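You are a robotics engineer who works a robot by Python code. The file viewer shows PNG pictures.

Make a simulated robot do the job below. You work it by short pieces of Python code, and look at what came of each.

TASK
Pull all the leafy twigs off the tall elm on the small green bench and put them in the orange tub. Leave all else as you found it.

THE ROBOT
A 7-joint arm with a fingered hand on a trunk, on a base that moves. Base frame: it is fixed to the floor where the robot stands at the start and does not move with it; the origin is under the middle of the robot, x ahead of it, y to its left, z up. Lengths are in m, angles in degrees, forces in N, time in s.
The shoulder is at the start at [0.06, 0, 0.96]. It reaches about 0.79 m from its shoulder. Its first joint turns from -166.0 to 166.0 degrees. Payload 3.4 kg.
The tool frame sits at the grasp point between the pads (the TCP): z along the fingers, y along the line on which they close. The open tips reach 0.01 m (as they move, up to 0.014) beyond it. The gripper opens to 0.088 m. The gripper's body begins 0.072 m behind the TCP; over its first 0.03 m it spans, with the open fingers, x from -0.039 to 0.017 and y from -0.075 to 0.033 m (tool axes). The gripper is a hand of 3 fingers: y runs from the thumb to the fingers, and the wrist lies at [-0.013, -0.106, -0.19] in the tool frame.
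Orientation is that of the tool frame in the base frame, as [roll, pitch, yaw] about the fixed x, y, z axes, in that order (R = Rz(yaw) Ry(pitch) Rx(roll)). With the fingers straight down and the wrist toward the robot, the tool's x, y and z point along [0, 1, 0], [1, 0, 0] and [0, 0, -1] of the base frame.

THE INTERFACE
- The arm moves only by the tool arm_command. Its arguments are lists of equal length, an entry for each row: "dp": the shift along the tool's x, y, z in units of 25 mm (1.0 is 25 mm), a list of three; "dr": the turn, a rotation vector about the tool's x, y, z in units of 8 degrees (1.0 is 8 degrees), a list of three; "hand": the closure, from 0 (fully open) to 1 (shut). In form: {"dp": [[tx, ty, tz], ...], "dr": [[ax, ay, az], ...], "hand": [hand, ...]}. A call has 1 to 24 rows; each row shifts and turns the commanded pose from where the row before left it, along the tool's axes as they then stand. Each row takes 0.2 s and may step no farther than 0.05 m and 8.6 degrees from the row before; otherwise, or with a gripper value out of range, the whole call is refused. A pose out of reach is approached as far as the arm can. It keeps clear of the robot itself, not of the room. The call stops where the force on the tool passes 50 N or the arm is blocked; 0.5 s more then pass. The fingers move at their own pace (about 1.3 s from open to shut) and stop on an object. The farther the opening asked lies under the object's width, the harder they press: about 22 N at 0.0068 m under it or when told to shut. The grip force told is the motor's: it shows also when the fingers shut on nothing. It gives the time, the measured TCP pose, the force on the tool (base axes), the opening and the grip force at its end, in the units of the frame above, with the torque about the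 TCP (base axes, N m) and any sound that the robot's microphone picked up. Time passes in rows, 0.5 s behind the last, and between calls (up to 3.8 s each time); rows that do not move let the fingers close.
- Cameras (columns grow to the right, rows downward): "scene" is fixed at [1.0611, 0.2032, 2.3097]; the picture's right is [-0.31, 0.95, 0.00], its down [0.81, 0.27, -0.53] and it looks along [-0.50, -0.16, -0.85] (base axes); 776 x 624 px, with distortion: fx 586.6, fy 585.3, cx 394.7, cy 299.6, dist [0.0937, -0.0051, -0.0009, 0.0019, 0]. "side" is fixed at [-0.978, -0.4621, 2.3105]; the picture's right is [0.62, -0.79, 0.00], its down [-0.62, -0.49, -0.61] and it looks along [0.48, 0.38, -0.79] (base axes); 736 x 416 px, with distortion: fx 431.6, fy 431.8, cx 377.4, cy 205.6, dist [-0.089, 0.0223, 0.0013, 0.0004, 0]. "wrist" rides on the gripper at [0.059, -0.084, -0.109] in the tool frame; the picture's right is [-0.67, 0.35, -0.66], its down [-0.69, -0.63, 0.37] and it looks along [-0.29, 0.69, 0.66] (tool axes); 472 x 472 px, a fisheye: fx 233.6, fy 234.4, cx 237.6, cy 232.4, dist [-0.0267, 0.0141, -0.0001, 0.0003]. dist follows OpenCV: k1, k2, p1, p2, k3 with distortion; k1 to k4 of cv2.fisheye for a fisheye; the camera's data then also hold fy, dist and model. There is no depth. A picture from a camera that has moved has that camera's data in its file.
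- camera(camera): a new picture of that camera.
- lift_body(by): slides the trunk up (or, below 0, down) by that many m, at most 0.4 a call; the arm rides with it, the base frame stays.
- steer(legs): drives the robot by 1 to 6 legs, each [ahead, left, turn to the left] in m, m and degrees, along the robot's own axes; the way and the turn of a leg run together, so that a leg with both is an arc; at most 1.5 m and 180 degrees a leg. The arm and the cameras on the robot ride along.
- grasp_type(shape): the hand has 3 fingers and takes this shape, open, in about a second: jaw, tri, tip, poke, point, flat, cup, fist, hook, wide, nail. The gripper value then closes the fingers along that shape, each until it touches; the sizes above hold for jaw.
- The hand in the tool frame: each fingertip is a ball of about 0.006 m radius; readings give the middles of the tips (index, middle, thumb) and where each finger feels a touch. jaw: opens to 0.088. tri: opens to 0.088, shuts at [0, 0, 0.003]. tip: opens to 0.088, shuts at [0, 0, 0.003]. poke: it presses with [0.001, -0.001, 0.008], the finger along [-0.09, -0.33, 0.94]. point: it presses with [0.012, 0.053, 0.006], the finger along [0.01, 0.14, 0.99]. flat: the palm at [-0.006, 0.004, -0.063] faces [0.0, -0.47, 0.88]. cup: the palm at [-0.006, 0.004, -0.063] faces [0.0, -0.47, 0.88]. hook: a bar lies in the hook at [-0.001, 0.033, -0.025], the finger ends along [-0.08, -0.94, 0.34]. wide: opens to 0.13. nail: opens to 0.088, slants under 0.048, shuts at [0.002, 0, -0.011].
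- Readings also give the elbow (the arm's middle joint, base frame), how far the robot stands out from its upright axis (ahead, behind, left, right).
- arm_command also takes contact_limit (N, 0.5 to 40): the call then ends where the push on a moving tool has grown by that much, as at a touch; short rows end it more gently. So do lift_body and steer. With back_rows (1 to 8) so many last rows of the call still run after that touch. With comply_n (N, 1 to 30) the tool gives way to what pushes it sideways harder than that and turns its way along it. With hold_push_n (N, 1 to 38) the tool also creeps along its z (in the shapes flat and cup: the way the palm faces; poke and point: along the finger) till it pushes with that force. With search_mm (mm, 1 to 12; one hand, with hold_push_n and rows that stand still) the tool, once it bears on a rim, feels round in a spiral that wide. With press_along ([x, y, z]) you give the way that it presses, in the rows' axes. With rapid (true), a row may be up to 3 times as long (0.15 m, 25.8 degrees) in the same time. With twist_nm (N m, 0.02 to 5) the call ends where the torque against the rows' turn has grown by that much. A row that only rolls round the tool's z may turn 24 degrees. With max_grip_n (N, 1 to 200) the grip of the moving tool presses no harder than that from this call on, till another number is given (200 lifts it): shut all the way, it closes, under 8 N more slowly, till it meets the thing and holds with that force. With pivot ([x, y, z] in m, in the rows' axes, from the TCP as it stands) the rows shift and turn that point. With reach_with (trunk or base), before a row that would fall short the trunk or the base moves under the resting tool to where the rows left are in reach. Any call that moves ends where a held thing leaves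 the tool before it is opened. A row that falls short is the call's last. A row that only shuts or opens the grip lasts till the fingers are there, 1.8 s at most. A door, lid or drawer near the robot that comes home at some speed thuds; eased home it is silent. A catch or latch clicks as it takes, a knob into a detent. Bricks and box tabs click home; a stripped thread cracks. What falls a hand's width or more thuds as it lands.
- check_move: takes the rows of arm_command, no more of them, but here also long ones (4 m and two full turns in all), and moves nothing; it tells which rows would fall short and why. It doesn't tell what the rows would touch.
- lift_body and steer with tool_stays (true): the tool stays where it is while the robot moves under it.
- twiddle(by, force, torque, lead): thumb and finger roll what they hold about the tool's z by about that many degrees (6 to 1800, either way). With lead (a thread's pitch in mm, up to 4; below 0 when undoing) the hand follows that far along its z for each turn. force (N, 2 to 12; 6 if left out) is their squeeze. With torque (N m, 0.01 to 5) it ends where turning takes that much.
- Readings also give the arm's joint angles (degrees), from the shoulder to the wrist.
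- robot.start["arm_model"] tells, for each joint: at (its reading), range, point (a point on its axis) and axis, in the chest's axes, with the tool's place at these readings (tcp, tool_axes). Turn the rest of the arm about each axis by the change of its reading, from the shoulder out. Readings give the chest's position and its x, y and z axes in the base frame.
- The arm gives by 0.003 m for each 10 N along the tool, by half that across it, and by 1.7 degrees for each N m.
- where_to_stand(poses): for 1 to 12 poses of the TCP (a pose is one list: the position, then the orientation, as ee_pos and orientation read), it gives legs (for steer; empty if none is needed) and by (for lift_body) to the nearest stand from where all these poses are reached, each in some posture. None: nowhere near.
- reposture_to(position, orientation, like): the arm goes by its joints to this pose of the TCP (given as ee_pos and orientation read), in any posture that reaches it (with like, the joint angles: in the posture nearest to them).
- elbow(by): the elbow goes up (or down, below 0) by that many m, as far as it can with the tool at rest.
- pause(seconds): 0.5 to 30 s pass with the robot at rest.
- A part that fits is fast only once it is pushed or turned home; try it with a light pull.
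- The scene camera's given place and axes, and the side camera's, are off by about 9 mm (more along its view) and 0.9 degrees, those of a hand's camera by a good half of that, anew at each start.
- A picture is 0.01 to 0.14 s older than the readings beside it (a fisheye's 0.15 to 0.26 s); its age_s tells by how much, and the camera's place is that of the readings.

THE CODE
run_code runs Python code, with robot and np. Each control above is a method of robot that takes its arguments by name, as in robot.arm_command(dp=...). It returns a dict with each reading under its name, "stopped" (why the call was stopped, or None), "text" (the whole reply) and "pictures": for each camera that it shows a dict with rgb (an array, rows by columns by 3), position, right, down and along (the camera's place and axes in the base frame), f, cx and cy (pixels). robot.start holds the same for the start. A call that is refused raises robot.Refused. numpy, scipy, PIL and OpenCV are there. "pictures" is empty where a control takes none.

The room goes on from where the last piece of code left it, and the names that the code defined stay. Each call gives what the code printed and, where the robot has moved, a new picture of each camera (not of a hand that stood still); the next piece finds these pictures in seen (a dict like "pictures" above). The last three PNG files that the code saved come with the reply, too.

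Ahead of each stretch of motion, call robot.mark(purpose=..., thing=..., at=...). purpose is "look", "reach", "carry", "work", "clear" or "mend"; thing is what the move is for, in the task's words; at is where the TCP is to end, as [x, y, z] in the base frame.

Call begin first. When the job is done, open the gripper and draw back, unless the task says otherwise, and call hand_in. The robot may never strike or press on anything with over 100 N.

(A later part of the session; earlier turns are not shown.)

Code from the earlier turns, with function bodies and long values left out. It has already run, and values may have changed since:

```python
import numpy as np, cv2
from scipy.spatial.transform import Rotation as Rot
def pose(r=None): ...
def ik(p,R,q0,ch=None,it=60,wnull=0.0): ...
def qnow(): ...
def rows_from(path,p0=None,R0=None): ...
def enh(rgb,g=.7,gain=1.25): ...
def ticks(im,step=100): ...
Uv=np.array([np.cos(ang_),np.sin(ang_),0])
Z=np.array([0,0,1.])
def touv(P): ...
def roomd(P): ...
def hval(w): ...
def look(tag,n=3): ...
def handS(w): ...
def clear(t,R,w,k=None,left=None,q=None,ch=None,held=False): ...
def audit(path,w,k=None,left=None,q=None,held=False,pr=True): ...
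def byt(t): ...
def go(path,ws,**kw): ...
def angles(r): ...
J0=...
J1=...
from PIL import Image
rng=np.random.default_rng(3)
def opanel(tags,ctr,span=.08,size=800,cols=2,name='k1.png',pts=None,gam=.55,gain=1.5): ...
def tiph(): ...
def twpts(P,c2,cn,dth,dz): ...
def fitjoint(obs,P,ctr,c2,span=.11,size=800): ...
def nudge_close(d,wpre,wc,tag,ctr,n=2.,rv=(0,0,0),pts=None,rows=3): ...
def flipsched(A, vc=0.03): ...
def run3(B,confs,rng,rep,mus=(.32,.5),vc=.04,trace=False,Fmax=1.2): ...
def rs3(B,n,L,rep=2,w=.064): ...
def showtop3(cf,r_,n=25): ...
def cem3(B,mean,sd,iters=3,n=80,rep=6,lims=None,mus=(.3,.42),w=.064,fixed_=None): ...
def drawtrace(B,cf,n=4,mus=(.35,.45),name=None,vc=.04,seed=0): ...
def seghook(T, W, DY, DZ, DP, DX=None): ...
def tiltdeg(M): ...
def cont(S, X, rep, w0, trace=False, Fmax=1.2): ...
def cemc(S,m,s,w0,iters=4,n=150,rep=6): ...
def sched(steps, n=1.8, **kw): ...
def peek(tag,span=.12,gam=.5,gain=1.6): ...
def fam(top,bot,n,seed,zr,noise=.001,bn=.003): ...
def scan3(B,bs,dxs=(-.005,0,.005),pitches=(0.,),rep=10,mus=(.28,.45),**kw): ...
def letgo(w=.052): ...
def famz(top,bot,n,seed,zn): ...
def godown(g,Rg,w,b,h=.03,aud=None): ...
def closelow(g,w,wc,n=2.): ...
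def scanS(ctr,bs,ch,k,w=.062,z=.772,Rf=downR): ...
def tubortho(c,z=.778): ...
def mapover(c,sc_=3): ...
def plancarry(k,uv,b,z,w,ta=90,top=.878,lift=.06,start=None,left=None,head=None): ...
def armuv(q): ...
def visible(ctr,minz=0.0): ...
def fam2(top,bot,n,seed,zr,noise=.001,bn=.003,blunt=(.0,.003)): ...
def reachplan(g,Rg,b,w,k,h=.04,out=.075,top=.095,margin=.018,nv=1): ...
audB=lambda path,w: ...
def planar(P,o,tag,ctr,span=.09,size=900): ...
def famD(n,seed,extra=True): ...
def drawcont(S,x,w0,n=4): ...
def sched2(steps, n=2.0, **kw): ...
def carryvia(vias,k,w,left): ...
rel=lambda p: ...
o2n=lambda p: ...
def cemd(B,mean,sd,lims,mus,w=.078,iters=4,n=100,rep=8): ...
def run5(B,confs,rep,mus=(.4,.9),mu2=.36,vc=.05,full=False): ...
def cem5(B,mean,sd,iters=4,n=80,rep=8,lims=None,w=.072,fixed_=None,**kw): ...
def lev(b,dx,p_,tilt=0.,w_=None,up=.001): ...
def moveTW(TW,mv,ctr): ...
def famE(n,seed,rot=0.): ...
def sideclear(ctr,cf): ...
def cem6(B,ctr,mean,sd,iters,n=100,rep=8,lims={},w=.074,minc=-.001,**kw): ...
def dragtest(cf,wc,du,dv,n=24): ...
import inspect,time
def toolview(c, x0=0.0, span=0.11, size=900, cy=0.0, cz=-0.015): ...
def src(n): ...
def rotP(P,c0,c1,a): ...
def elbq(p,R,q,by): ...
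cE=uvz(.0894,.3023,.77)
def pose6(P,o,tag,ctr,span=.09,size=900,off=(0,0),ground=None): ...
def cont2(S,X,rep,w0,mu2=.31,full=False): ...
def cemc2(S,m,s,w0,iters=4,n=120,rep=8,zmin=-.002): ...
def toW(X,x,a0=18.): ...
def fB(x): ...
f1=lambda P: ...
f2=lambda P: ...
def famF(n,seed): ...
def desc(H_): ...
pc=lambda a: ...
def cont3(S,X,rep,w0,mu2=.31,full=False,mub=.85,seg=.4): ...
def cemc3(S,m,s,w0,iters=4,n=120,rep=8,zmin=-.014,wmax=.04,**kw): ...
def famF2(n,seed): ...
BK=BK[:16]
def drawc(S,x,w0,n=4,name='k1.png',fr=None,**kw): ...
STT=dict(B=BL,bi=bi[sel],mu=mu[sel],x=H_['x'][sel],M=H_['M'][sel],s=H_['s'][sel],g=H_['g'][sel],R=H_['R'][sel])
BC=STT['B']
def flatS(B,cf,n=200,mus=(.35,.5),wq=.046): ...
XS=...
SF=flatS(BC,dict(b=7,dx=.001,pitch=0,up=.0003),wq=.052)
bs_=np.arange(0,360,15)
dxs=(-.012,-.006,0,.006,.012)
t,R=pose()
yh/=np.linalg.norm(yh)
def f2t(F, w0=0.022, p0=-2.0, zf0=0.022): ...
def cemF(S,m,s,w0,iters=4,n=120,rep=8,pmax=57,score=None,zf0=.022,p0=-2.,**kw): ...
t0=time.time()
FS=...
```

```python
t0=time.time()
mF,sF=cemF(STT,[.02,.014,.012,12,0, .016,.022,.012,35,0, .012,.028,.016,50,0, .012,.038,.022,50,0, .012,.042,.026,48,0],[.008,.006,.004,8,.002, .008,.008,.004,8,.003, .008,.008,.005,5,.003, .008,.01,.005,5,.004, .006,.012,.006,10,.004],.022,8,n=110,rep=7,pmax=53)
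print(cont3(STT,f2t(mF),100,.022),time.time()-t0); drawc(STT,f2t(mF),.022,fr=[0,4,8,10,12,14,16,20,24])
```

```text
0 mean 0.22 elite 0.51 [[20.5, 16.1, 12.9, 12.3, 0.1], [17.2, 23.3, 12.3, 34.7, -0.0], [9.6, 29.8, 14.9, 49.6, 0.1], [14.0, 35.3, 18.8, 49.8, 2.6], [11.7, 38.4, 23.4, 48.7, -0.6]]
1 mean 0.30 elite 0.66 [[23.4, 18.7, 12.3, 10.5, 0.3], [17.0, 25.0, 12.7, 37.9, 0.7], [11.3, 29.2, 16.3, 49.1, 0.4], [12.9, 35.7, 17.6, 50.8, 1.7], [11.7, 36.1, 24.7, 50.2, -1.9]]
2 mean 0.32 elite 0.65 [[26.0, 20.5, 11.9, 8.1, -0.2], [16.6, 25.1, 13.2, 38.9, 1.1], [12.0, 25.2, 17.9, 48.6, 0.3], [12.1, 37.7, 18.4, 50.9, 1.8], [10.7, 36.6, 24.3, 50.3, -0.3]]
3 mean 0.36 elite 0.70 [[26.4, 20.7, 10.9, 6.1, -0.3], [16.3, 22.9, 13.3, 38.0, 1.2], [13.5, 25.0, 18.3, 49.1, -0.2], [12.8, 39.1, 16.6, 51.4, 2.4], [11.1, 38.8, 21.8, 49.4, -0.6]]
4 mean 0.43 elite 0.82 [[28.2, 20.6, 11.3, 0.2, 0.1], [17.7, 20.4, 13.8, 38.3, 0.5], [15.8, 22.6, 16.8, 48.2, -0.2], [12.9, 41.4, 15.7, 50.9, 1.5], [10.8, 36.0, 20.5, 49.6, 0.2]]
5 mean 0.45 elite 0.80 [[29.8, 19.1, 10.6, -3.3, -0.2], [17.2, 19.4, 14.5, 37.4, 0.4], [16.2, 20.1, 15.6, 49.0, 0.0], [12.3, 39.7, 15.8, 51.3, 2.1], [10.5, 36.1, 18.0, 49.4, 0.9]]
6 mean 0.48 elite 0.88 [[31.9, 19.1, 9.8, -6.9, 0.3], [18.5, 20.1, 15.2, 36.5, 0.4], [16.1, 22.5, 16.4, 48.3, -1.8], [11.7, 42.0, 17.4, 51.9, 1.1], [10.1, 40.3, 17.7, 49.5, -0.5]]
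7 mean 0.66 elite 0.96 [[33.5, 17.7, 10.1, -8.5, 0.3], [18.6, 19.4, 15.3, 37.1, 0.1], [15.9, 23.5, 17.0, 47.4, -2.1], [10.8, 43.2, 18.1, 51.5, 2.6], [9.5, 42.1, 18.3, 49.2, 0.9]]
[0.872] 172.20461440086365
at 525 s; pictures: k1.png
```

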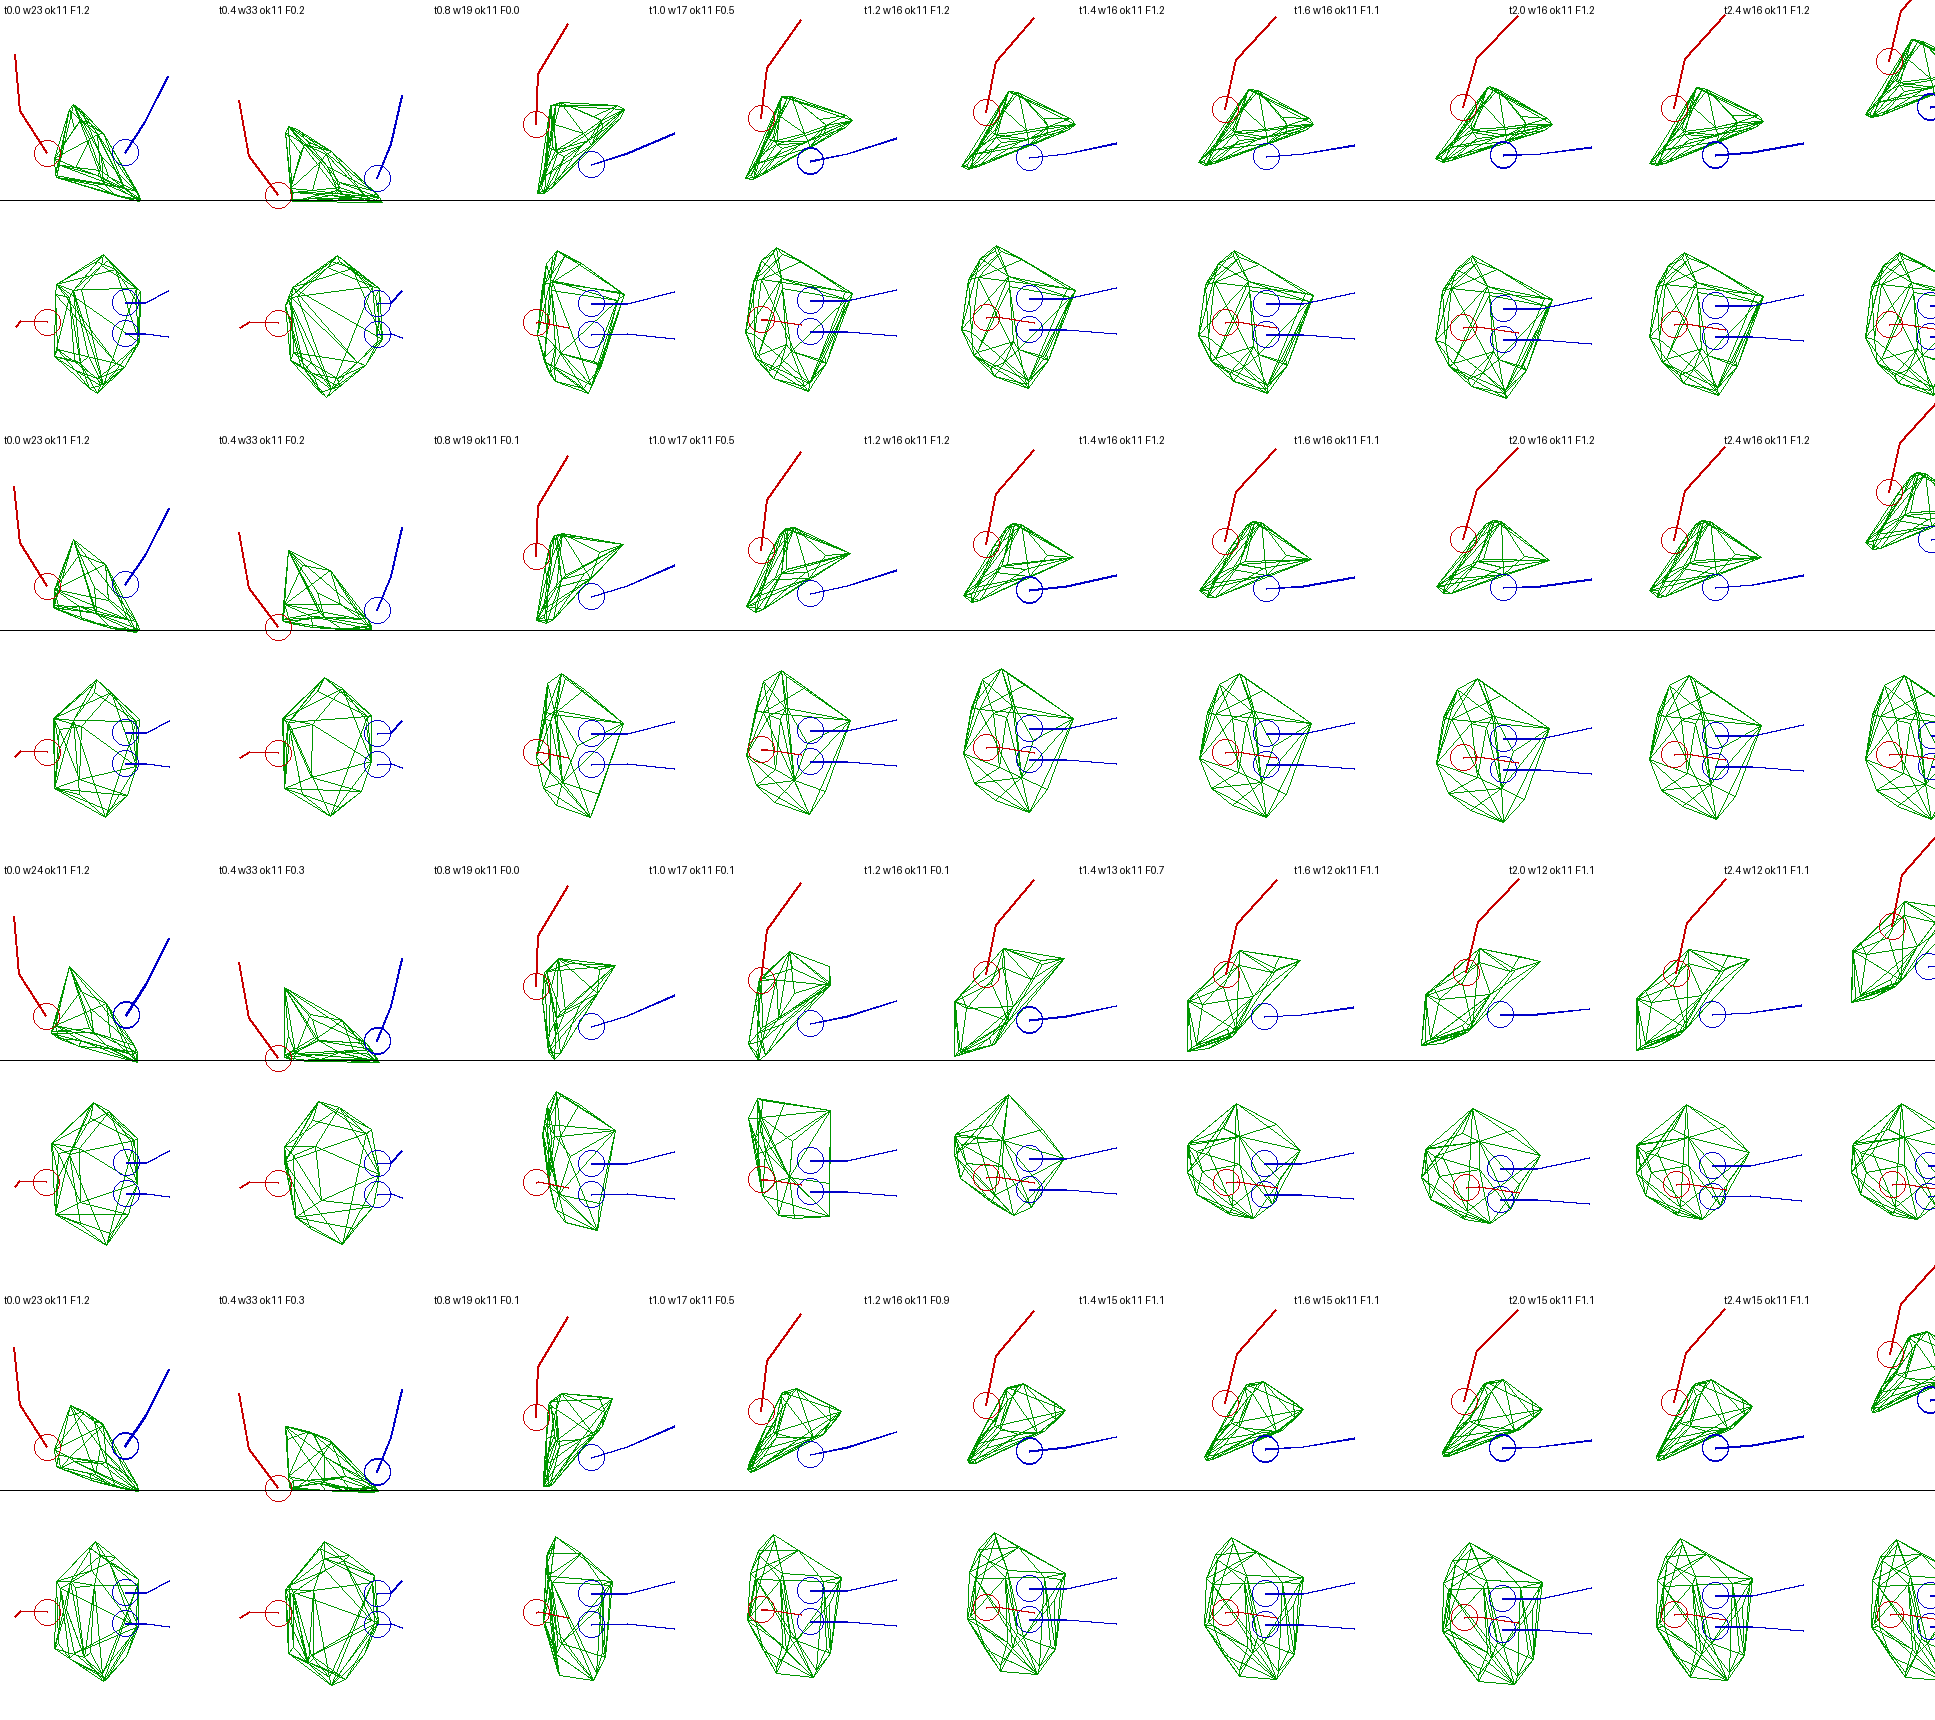

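```python
def legal(X,pmax=53,th=.0073):
    X=np.array(X,float); X[...,3::5]=np.clip(X[...,3::5],-20,pmax); X[...,0::5]=np.clip(X[...,0::5],0.005,.045)
    gap=np.maximum(X[...,0::5],.023)+.012; X[...,2::5]=np.maximum(X[...,2::5],np.maximum(.0068+np.maximum(0,X[...,3::5]-50)*.0006,th-.0005-gap*np.sin(np.radians(X[...,3::5]-2)))); return X
def cemF(S,m,s,w0,iters=4,n=120,rep=8,pmax=57,score=None,zf0=.022,p0=-2.,**kw):
    m=np.array(m,float); s=np.array(s,float); K=len(m)//5; U=np.array([1e3,1e3,1e3,1,1e3]*K)
    for it in range(iters):
        X=legal(m+rng.normal(size=(n,5*K))*s,pmax)
        y=(score or cont3)(S,f2t(X,w0,p0,zf0),rep,w0,**kw); el=np.argsort(-y-rng.random(n)*1e-3)[:n//6]; m=X[el].mean(0); s=.4*s+.6*X[el].std(0); print(it,'mean %.2f elite %.2f'%(y.mean(),y[el].mean()),(m*U).round(1).reshape(-1,5).tolist())
    return m,s
t0=time.time()
mF,sF=cemF(STT,[.030,.017,.008,3,0, .018,.020,.012,32,0, .014,.026,.016,49,0, .011,.042,.018,51,0, .010,.042,.020,49,0],[.008,.006,.003,5,.002, .008,.008,.004,8,.003, .008,.008,.005,5,.003, .008,.01,.005,5,.004, .006,.012,.006,10,.004],.022,9,n=110,rep=8,pmax=53)
print(cont3(STT,f2t(mF),100,.022),time.time()-t0); drawc(STT,f2t(mF),.022,fr=[4,6,8,10,12,14,16,20,24])
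```

```text
0 mean 0.36 elite 0.82 [[32.2, 19.2, 8.4, 1.6, -0.5], [17.2, 20.7, 14.7, 29.3, 0.5], [12.4, 25.7, 16.3, 49.2, 0.2], [11.7, 41.0, 16.4, 50.5, 0.7], [9.9, 46.9, 19.8, 44.9, 0.8]]
1 mean 0.48 elite 0.87 [[33.4, 17.5, 9.3, -0.1, -0.4], [18.1, 23.0, 13.4, 27.0, 1.0], [11.0, 24.1, 18.6, 48.4, -0.8], [10.2, 43.8, 16.2, 49.6, 2.2], [9.4, 51.4, 19.6, 44.5, 0.4]]
2 mean 0.55 elite 0.91 [[33.8, 18.4, 9.2, -0.1, 0.4], [16.9, 25.1, 13.5, 24.4, 1.4], [9.7, 23.7, 20.2, 48.2, -1.0], [11.1, 45.6, 13.4, 49.1, 1.4], [9.5, 55.3, 18.5, 43.5, -0.1]]
3 mean 0.66 elite 0.94 [[34.8, 19.9, 9.0, 0.1, -1.0], [17.6, 27.3, 13.3, 20.2, 1.4], [10.0, 24.2, 20.7, 47.9, -1.6], [11.5, 46.7, 12.9, 47.9, 2.4], [9.8, 56.4, 17.8, 42.2, -0.9]]
4 mean 0.67 elite 0.94 [[35.4, 19.4, 9.7, -0.7, 0.1], [19.0, 26.6, 13.1, 16.8, 2.0], [11.4, 22.1, 20.7, 48.4, -2.1], [11.1, 43.7, 12.7, 47.2, 3.3], [10.2, 56.2, 15.3, 42.7, -1.3]]
5 mean 0.71 elite 0.97 [[34.5, 20.1, 10.0, -1.1, -0.0], [20.1, 27.0, 13.3, 16.8, 1.5], [10.9, 23.3, 21.3, 47.5, -2.1], [12.8, 44.4, 12.8, 46.5, 3.0], [9.1, 60.0, 17.5, 41.5, 0.4]]
6 mean 0.77 elite 0.98 [[34.2, 22.3, 9.8, -1.0, -0.2], [19.3, 25.9, 13.9, 17.7, 0.1], [12.6, 23.1, 22.4, 47.8, -1.3], [13.7, 45.0, 12.5, 46.0, 3.7], [10.0, 58.3, 19.4, 41.4, -0.0]]
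7 mean 0.80 elite 0.99 [[34.6, 23.5, 10.0, -1.2, -0.9], [19.1, 27.7, 14.5, 17.4, 0.2], [13.3, 22.6, 21.8, 47.2, -1.3], [12.5, 42.3, 13.1, 46.6, 3.1], [10.5, 54.8, 16.7, 39.4, -0.0]]
8 mean 0.81 elite 1.00 [[34.2, 24.3, 10.1, -0.9, -1.1], [18.5, 26.1, 15.4, 16.9, 0.3], [13.9, 23.4, 22.4, 47.9, -1.0], [11.7, 41.6, 12.4, 47.0, 3.6], [11.4, 59.0, 15.5, 38.8, 0.2]]
[0.851] 241.602543592453
at 525 s; pictures: k1.png
```

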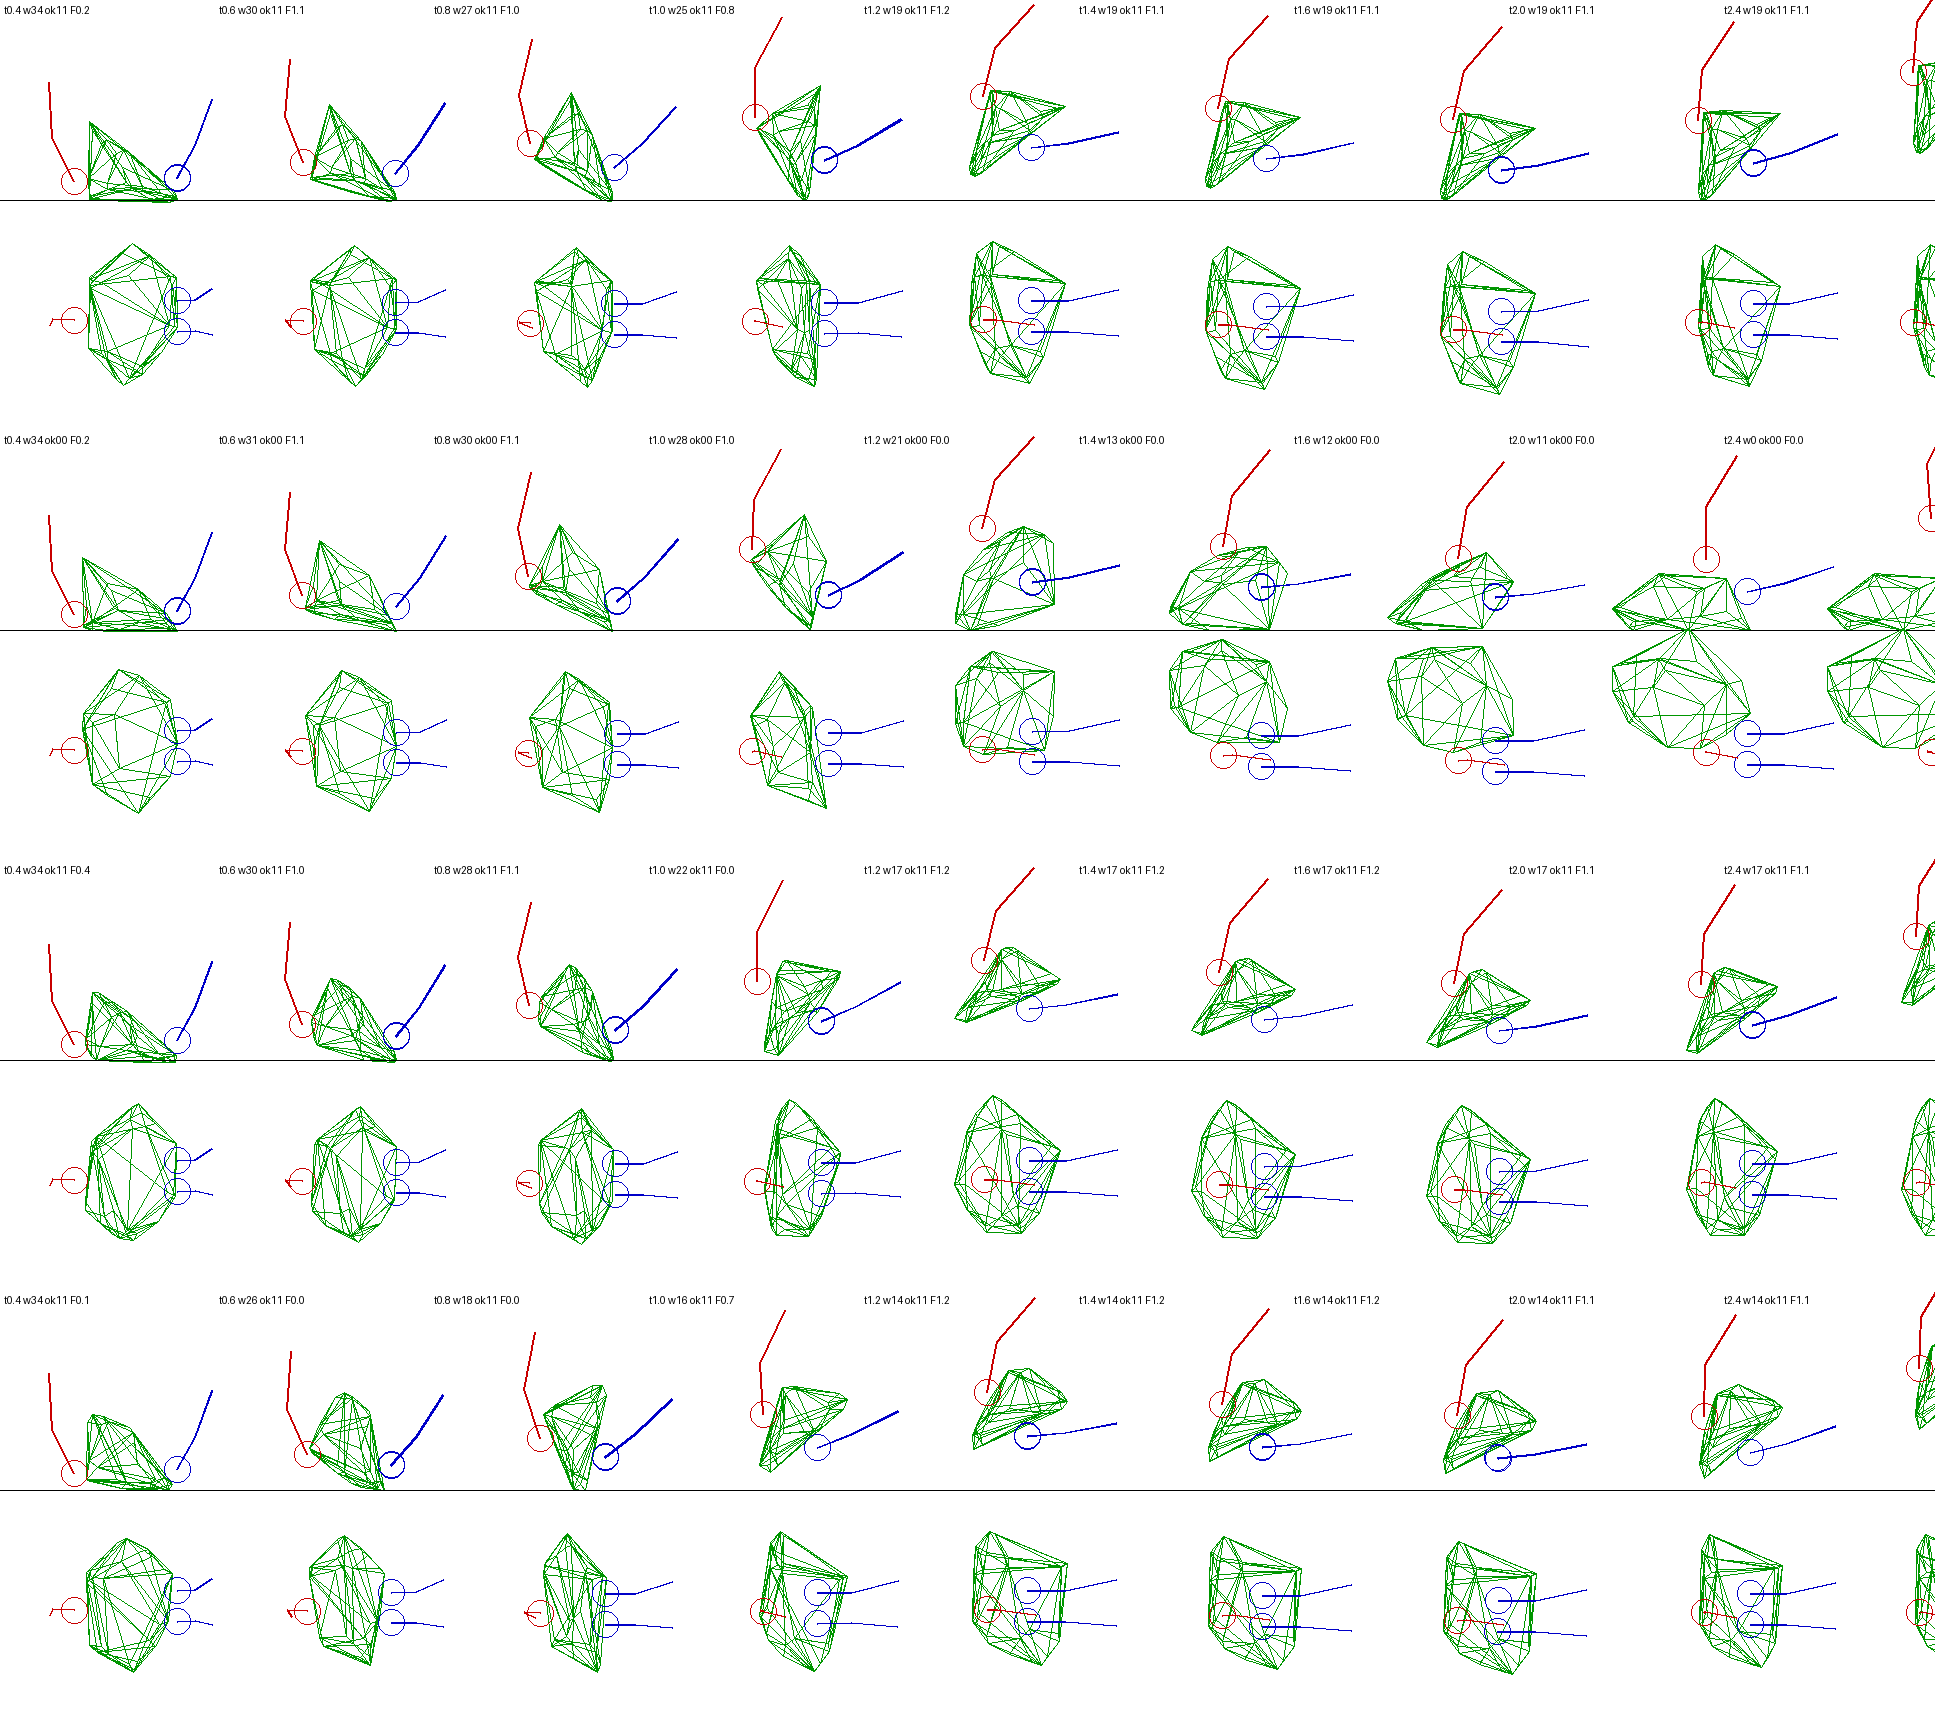

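```python
def cont4(S,X,rep,w0,mu2=.31,full=False,seg=.4,v=.018,zn=.0009,mub=None):
    X=np.repeat(np.atleast_2d(X),rep,0); n=len(X); K=X.shape[1]//5; j=rng.integers(0,len(S['bi']),n); z=np.zeros((n,1)); A=X.reshape(n,K,5).copy()
    A[:,:,2]+=np.abs(rng.normal(size=(n,1)))*zn+rng.normal(size=(n,K))*zn*.5; A[:,:,[1,4]]+=rng.normal(size=(n,K,2))*.0007
    T=np.r_[np.arange(K+1)*seg,K*seg+.2,K*seg+.55]; f=lambda i,a=0:np.c_[z+a,A[:,:,i],A[:,-1:,i],A[:,-1:,i]]
    W=f(0,w0); W[:,-2:]=0; DZ=f(2); DZ[:,-1]+=.03
    o=simulate4(S['B'],S['bi'][j],S['g'][j],S['R'][j],W[:,0],S['mu'][j],hook=seghook(T,W,f(1),DZ,f(3),f(4)),tc=T[-1],tl=.001,v=v,init=(S['x'][j],S['M'][j],S['s'][j]),trace=True,mub=mub or rng.uniform(.6,1.,(n,1)).astype(np.float32)); o['j']=j; z=np.zeros((n,2))
    o2=simulate4(S['B'],S['bi'][j],o['g'],o['R'],z[:,0],np.full(n,mu2),hook=seghook(np.array([0,.3]),z,z,z,z),tc=.3,tl=.001,v=.05,init=(o['x'],o['M'],o['s']),trace=True)
    ok=(o2['zmin']>.004)&(o2['fn'].sum(1)>.3); ok1=(o['zmin']>.004)&(o['fn'].sum(1)>.3)
    return (ok,ok1,o,o2) if full else (ok*.7+ok1*.3).reshape(-1,rep).mean(1)
t0=time.time(); print(cont4(STT,f2t(mF),150,.022),cont4(STT,f2t(mF[:15]),150,.022),time.time()-t0)
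mG,sG=cemF(STT,[.0345,.021,.009,0,-.001, .020,.024,.013,17,0, .014,.024,.018,34,0, .012,.026,.022,48,0],[.003,.006,.0015,3,.002, .006,.006,.003,6,.002, .006,.007,.004,6,.003, .005,.01,.005,5,.004],.022,7,n=100,rep=10,pmax=50,score=cont4)
print(cont4(STT,f2t(mG),200,.022),time.time()-t0)
```

```text
[0.872] [0.8] 7.076732397079468
0 mean 0.51 elite 0.89 [[34.4, 24.1, 10.1, -1.8, -0.8], [19.4, 24.4, 11.8, 13.9, 0.3], [14.3, 23.9, 18.7, 33.4, -0.0], [12.3, 25.5, 20.8, 48.3, 1.0]]
1 mean 0.62 elite 0.93 [[33.6, 23.4, 10.9, -3.0, -0.9], [17.5, 23.7, 9.6, 13.3, 0.9], [13.2, 23.9, 18.2, 34.5, 0.9], [12.0, 22.3, 20.7, 48.6, 2.0]]
2 mean 0.65 elite 0.92 [[33.7, 23.1, 11.1, -3.1, -1.2], [20.0, 21.8, 10.0, 13.5, 1.0], [12.0, 26.7, 17.9, 33.8, 0.5], [10.7, 21.8, 18.4, 48.5, 1.7]]
3 mean 0.63 elite 0.96 [[33.0, 19.2, 11.5, -3.9, -1.1], [20.7, 20.8, 10.8, 12.8, 2.0], [11.0, 27.6, 18.7, 34.1, 0.8], [11.0, 19.4, 18.8, 48.8, 1.5]]
4 mean 0.71 elite 0.97 [[32.8, 18.4, 11.8, -4.1, -1.7], [21.4, 21.2, 9.9, 12.3, 1.9], [11.8, 28.6, 18.8, 35.3, 0.8], [12.1, 19.5, 18.4, 48.5, 1.6]]
5 mean 0.74 elite 0.94 [[32.7, 18.1, 12.0, -4.2, -1.9], [21.5, 22.0, 9.6, 11.7, 1.7], [12.1, 28.5, 18.3, 35.5, 0.5], [11.0, 20.0, 17.7, 48.2, 2.1]]
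6 mean 0.74 elite 0.96 [[32.4, 16.8, 12.2, -4.3, -2.2], [21.8, 23.8, 10.1, 11.8, 1.0], [11.8, 27.2, 18.8, 34.9, 0.8], [11.1, 19.6, 19.8, 48.4, 2.1]]
[0.858] 182.48910188674927
at 525 s; pictures: none, as the robot has not moved
```

```python
t0=time.time()
def mkF(y1,p=48,z=(.0105,.0105,.018,.021),dy=(.004,.007,.005),w1=.0335): return np.array([w1,y1,z[0],-2.5,-.001, .02,y1+dy[0],z[1],13,.001, .012,y1+dy[1],z[2],min(p-10,34),.001, .012,y1+dy[2],z[3],p,.001])
FS=np.array([mkF(.02),mkF(.008),mkF(-.005),mkF(-.018),mkF(.008,42),mkF(.008,36),mkF(.008,dy=(0,0,0)),mkF(.008,dy=(-.004,-.008,-.012)),mkF(.008,z=(.0105,.009,.012,.015)),mkF(.008,z=(.0105,.014,.02,.025))])
print(cont4(STT,f2t(FS),100,.022,seg=.8,v=.008).round(2),time.time()-t0)
def Fpath(F,nrow,t=None,R=None,b_add=None):
    if t is None: t,R=pose()
    y=R[:,1].copy(); y[2]=0; y/=np.linalg.norm(y); x=np.cross(y,-Z); A=np.vstack([[F[0],0,0,0,0],f2t(F).reshape(-1,5)]); out=[]
    for k in range(len(A)-1):
        for f in np.arange(1,nrow[k]+1)/nrow[k]:
            a=A[k]*(1-f)+A[k+1]*f; out.append((t+y*a[1]+Z*a[2]+x*a[4],R@Rot.from_euler('x',a[3],degrees=True).as_matrix()))
    return out
for y1 in (.008,-.005,-.018):
    pth=Fpath(mkF(y1),[4,3,3,3]); o=audit(pth,[.034]*4+[.03]*3+[.024]*6,6,left=[16]); print(o[0].T.round(3)[[0,2]]); print('side',[round(((roomd(H[:,:3]@R_.T+p)-H[:,3])[(H[:,:3]@R_.T+p)[:,2]>.79]).min(),3) for p,R_ in pth[-4:] for H in [handS(.024)[0]]])
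```

```text
[0.9  0.9  0.93 0.91 0.82 0.84 0.87 0.88 0.66 0.89] 36.16982173919678
rows 13 clear wood/leaf/room [0.023 0.071 0.   ] at [12  3  3] ikerr 0.0002 jump 20 margin 28 [11. 51.  9. 57. -3. 80. 23.]
[[0.032 0.033 0.033 0.033 0.029 0.028 0.032 0.033 0.033 0.034 0.033 0.029 0.023]
 [0.011 0.007 0.004 0.    0.003 0.003 0.002 0.005 0.008 0.01  0.011 0.01  0.008]]
side [np.float64(0.014), np.float64(0.012), np.float64(0.01), np.float64(0.008)]
rows 13 clear wood/leaf/room [0.027 0.073 0.   ] at [12  3  3] ikerr 0.0002 jump 20 margin 25 [10. 48.  7. 63. -1. 77. 23.]
[[0.033 0.034 0.036 0.038 0.032 0.029 0.03  0.036 0.035 0.035 0.034 0.033 0.027]
 [0.011 0.007 0.004 0.    0.003 0.003 0.002 0.005 0.008 0.01  0.011 0.012 0.013]]
side [np.float64(0.022), np.float64(0.02), np.float64(0.021), np.float64(0.018)]
rows 13 clear wood/leaf/room [0.031 0.076 0.   ] at [6 3 3] ikerr 0.0001 jump 20 margin 22 [ 8. 44.  5. 69.  1. 75. 23.]
[[0.034 0.036 0.039 0.043 0.036 0.032 0.031 0.034 0.036 0.036 0.036 0.034 0.031]
 [0.011 0.007 0.004 0.    0.003 0.003 0.002 0.005 0.008 0.01  0.011 0.012 0.013]]
side [np.float64(0.022), np.float64(0.02), np.float64(0.021), np.float64(0.025)]
at 525 s; pictures: none, as the robot has not moved
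```

```python
FF=mkF(.005,46,dy=(.003,.004,0.)); t0_,R0_=pose(); PTH=Fpath(FF,[4,3,4,3]); o=audit(PTH,[.034]*4+[.03]*3+[.024]*7,6,left=[16]); print(o[0].T.round(3)[[0,2]])
for p,R_ in PTH: J=(J0+(J1-J0)*.032/.088)[:,0]@R_.T+p; print(((touv(J)-[0,0,.761])*1000).round(1)[[0,2]].tolist())
dp,dr=rows_from(PTH); cm=robot.check_move(dp=dp,dr=dr,hand=[hval(.03)]*len(dp)); print(cm['text'][:60])
if 'every row' in cm['text']:
    robot.mark(purpose='mend',thing='fallen leafy twig',at=PTH[-1][0].tolist())
    pa=PTH[:4]; pa[3]=(pa[3][0]+Z*.0007,pa[3][1])
    r=go(pa+[pa[3]],[.029,.034,.035,.035,.035],max_grip_n=5); angles(r); print(tiph(),r['wrist_force'])
    c=look('flat6',3); opanel(['flat6'],cE,.09,900,1,name='k1.png')
```

```text
rows 14 clear wood/leaf/room [0.028 0.071 0.   ] at [5 3 3] ikerr 0.0002 jump 20 margin 27 [10. 47.  9. 64. -3. 75. 24.]
[[0.033 0.033 0.034 0.034 0.029 0.028 0.031 0.034 0.033 0.034 0.035 0.033 0.033 0.028]
 [0.011 0.007 0.004 0.    0.003 0.003 0.002 0.005 0.006 0.008 0.01  0.011 0.012 0.013]]
[[66.0, 297.9, 18.8], [107.7, 313.7, 17.1]]
[[66.3, 297.8, 15.8], [108.0, 313.6, 13.6]]
[[66.6, 297.6, 12.9], [108.2, 313.4, 10.2]]
[[66.9, 297.5, 10.0], [108.5, 313.3, 6.8]]
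[[64.0, 296.8, 9.7], [105.7, 312.6, 10.5]]
[[61.3, 296.2, 9.4], [102.8, 311.8, 14.2]]
[[58.7, 295.7, 9.2], [99.7, 310.9, 17.9]]
[[58.4, 295.5, 10.5], [98.6, 310.3, 23.2]]
[[58.3, 295.5, 12.0], [97.2, 309.5, 28.5]]
[[58.3, 295.5, 13.5], [95.8, 308.7, 33.7]]
[[58.4, 295.6, 15.2], [94.1, 307.8, 38.9]]
[[59.7, 296.3, 15.9], [93.9, 307.7, 42.1]]
[[61.0, 297.1, 16.6], [93.6, 307.5, 45.3]]
[[62.5, 297.8, 17.5], [93.1, 307.2, 48.5]]
every row is in reach
fingertips at the last pose, as now be
go: t 526.5 None err mm [ 2.2 -0.3 -0.9] deg 0.3 w 0.0362 grip 0.0 q [-43.  25. -40. 120. -52.  10.  88.] [] {}
w 0.0362 grip 0.0 F None z 0.7722
   index None
   middle None
   thumb None
[770.6 771.4 768.4] [-0.2, 0.5, -0.3]
at 527 s; pictures: scene, wrist, side, k1.png
```

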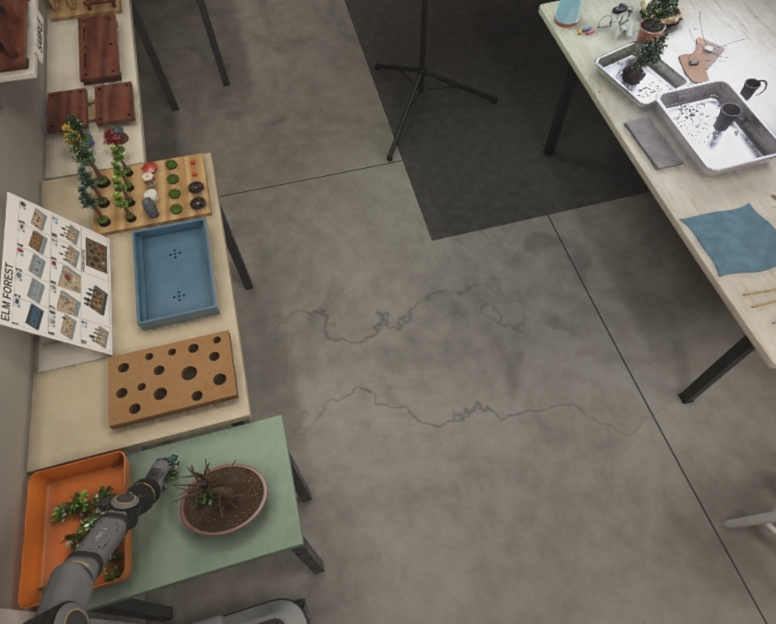

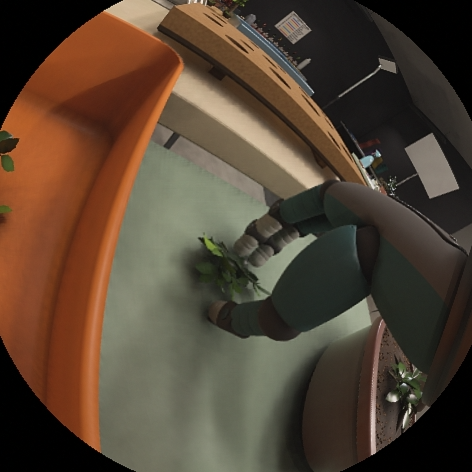

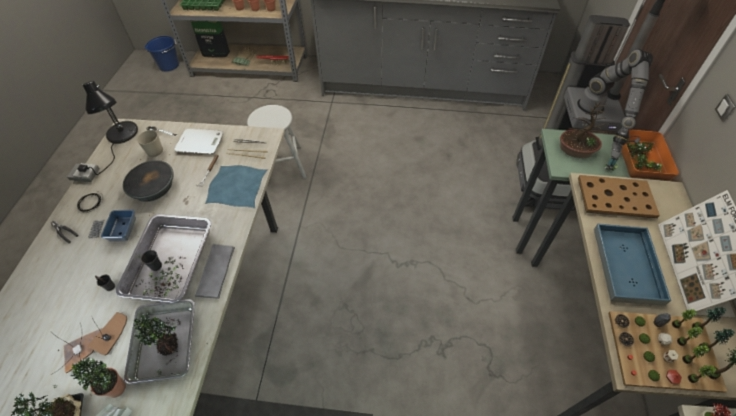

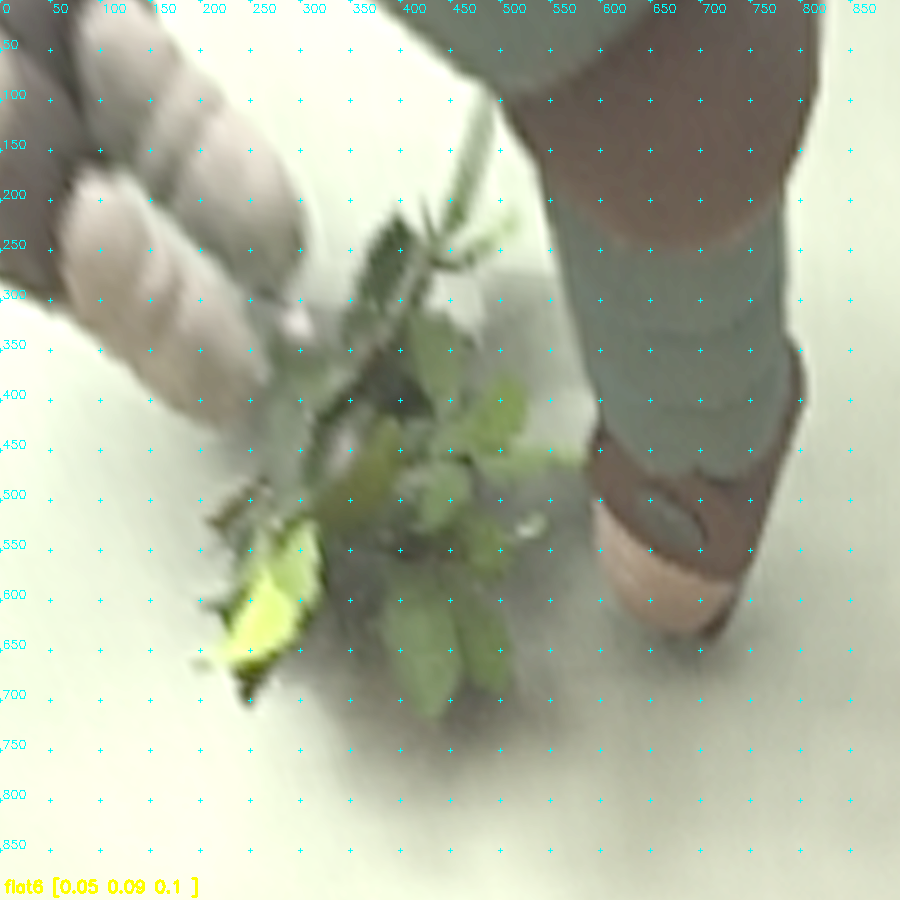

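```python
c=look('flat6b',8); ims=[]
for t_ in ('low6k','flat6b'):
    c=byt(t_); im=cv2.resize(enh(c['rgb'],.5,1.5)[215:325,180:290],None,fx=8,fy=8,interpolation=cv2.INTER_CUBIC); im=ticks(im,80); cv2.putText(im,t_,(4,870),0,.8,(255,255,0),2); ims.append(im)
Image.fromarray(np.hstack(ims)).save('k1.png')
```

```text
at 527 s; pictures: k1.png
```

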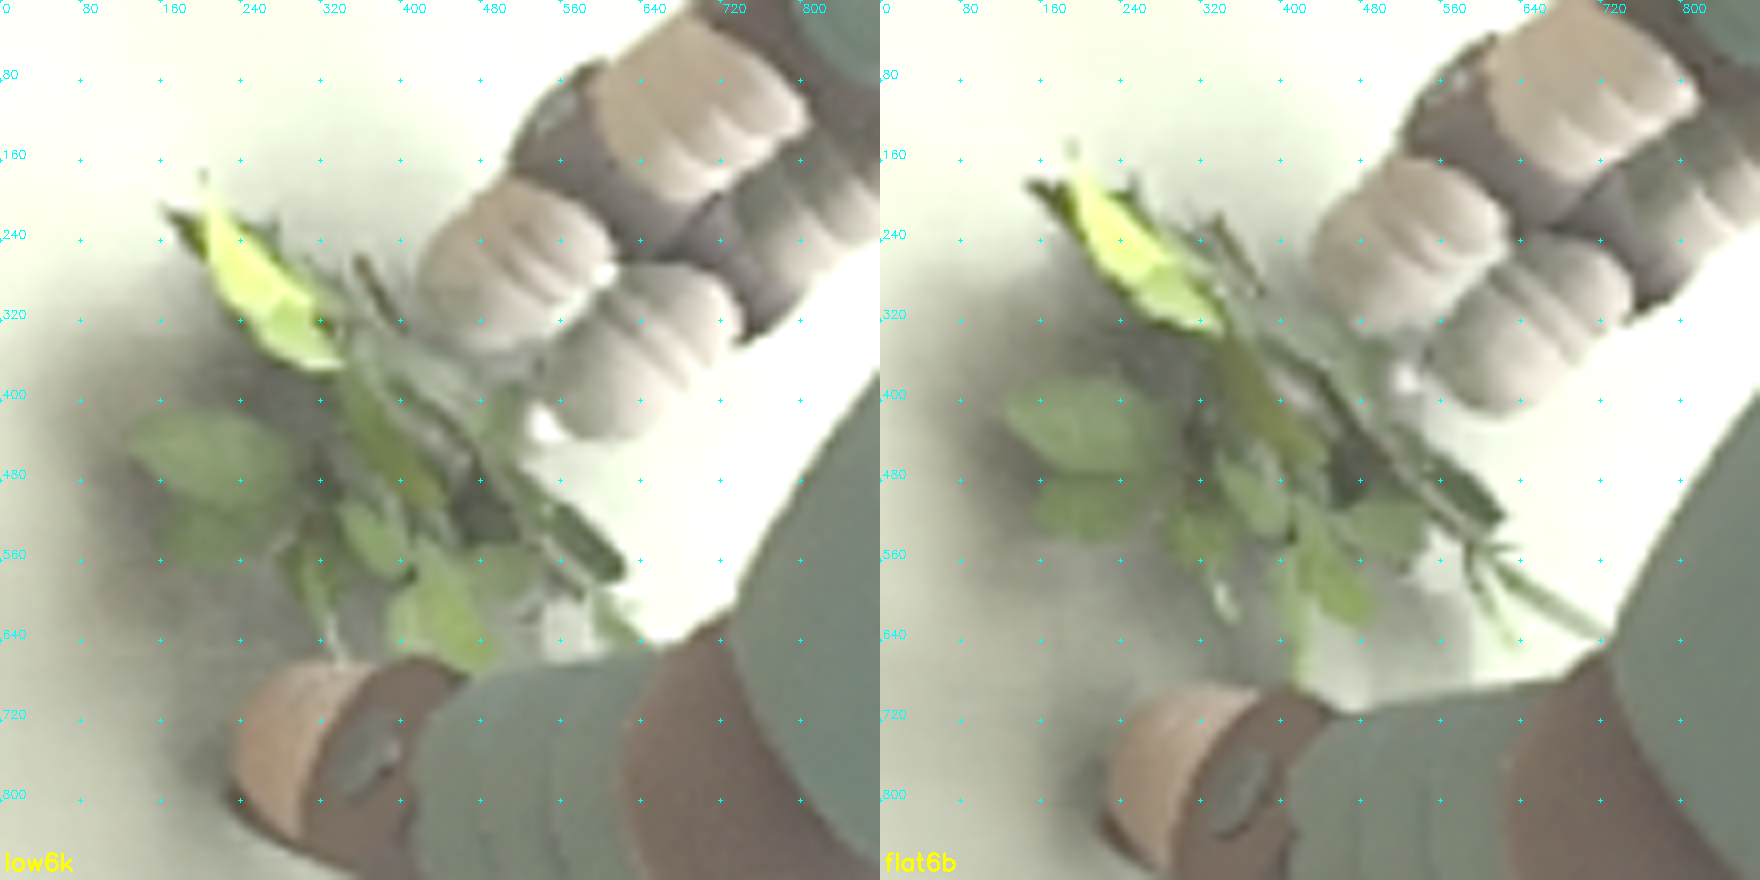

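```python
PTH=Fpath(FF,[4,4,4,4],t0_,R0_); t,R=pose(); dlt=t-PTH[3][0]; dlt[2]=0; print(dlt.round(4)); PTH=[(p+dlt,R_) for p,R_ in PTH]
robot.mark(purpose='mend',thing='fallen leafy twig',at=PTH[-1][0].tolist())
r=go([(t,R)],.029,max_grip_n=2.5); angles(r); print(tiph())
if r.get('touch') and r['touch'][2] and (r['touch'][0] or r['touch'][1]):
    r=go(PTH[4:12]+[PTH[11]],[.025,.023,.021,.019,.017,.015,.014,.013,.013],max_grip_n=2.2); angles(r); print(tiph(),r['wrist_force'])
c=look('roll6',4); Image.fromarray(ticks(cv2.resize(enh(c['rgb'],.5,1.5)[205:335,170:300],None,fx=7,fy=7,interpolation=cv2.INTER_CUBIC),70)).save('k1.png')
```

```text
[ 0.0022 -0.0003  0.    ]
go: t 527.7 None err mm [-1.9 -0.8  0.9] deg 0.1 w 0.0293 grip 2.3 q [-43.  24. -40. 120. -52.  10.  88.] [] {'touch': [[0.0053, 0.0167, 0.0064], [-0.0068, 0.0214, 0.0111], [0.0006, -0.0157, 0.0031]]}
w 0.0293 grip 2.3 F [-0.3, 0.12, 0.75] z 0.7731
   index {'p': [5.3, 16.7, 6.4], 'lat': 1, 'down': 34}
   middle {'p': [-6.8, 21.4, 11.1], 'lat': 43, 'down': 70}
   thumb {'p': [0.6, -15.7, 3.1], 'lat': 8, 'down': 8}
[772.  770.5 769.1]
go: t 530.1 None err mm [-1.3 -0.1  0.6] deg 0.5 w 0.0272 grip 2.3 q [ 7. 37.  5. 81. -4. 58. 27.] [] {'touch': [[0.0047, 0.013, 0.0054], [-0.0073, 0.0166, 0.009], [0.001, -0.0132, 0.0041]]}
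w 0.0272 grip 2.3 F None z 0.7911
   index {'p': [4.7, 13.0, 5.4], 'lat': -2, 'down': 22}
   middle {'p': [-7.3, 16.6, 9.0], 'lat': 42, 'down': 66}
   thumb {'p': [1.0, -13.2, 4.1], 'lat': 9, 'down': 15}
[778.9 777.7 798.6] [-0.1, 0.0, 0.8]
at 530 s; pictures: scene, wrist, side, k1.png
```

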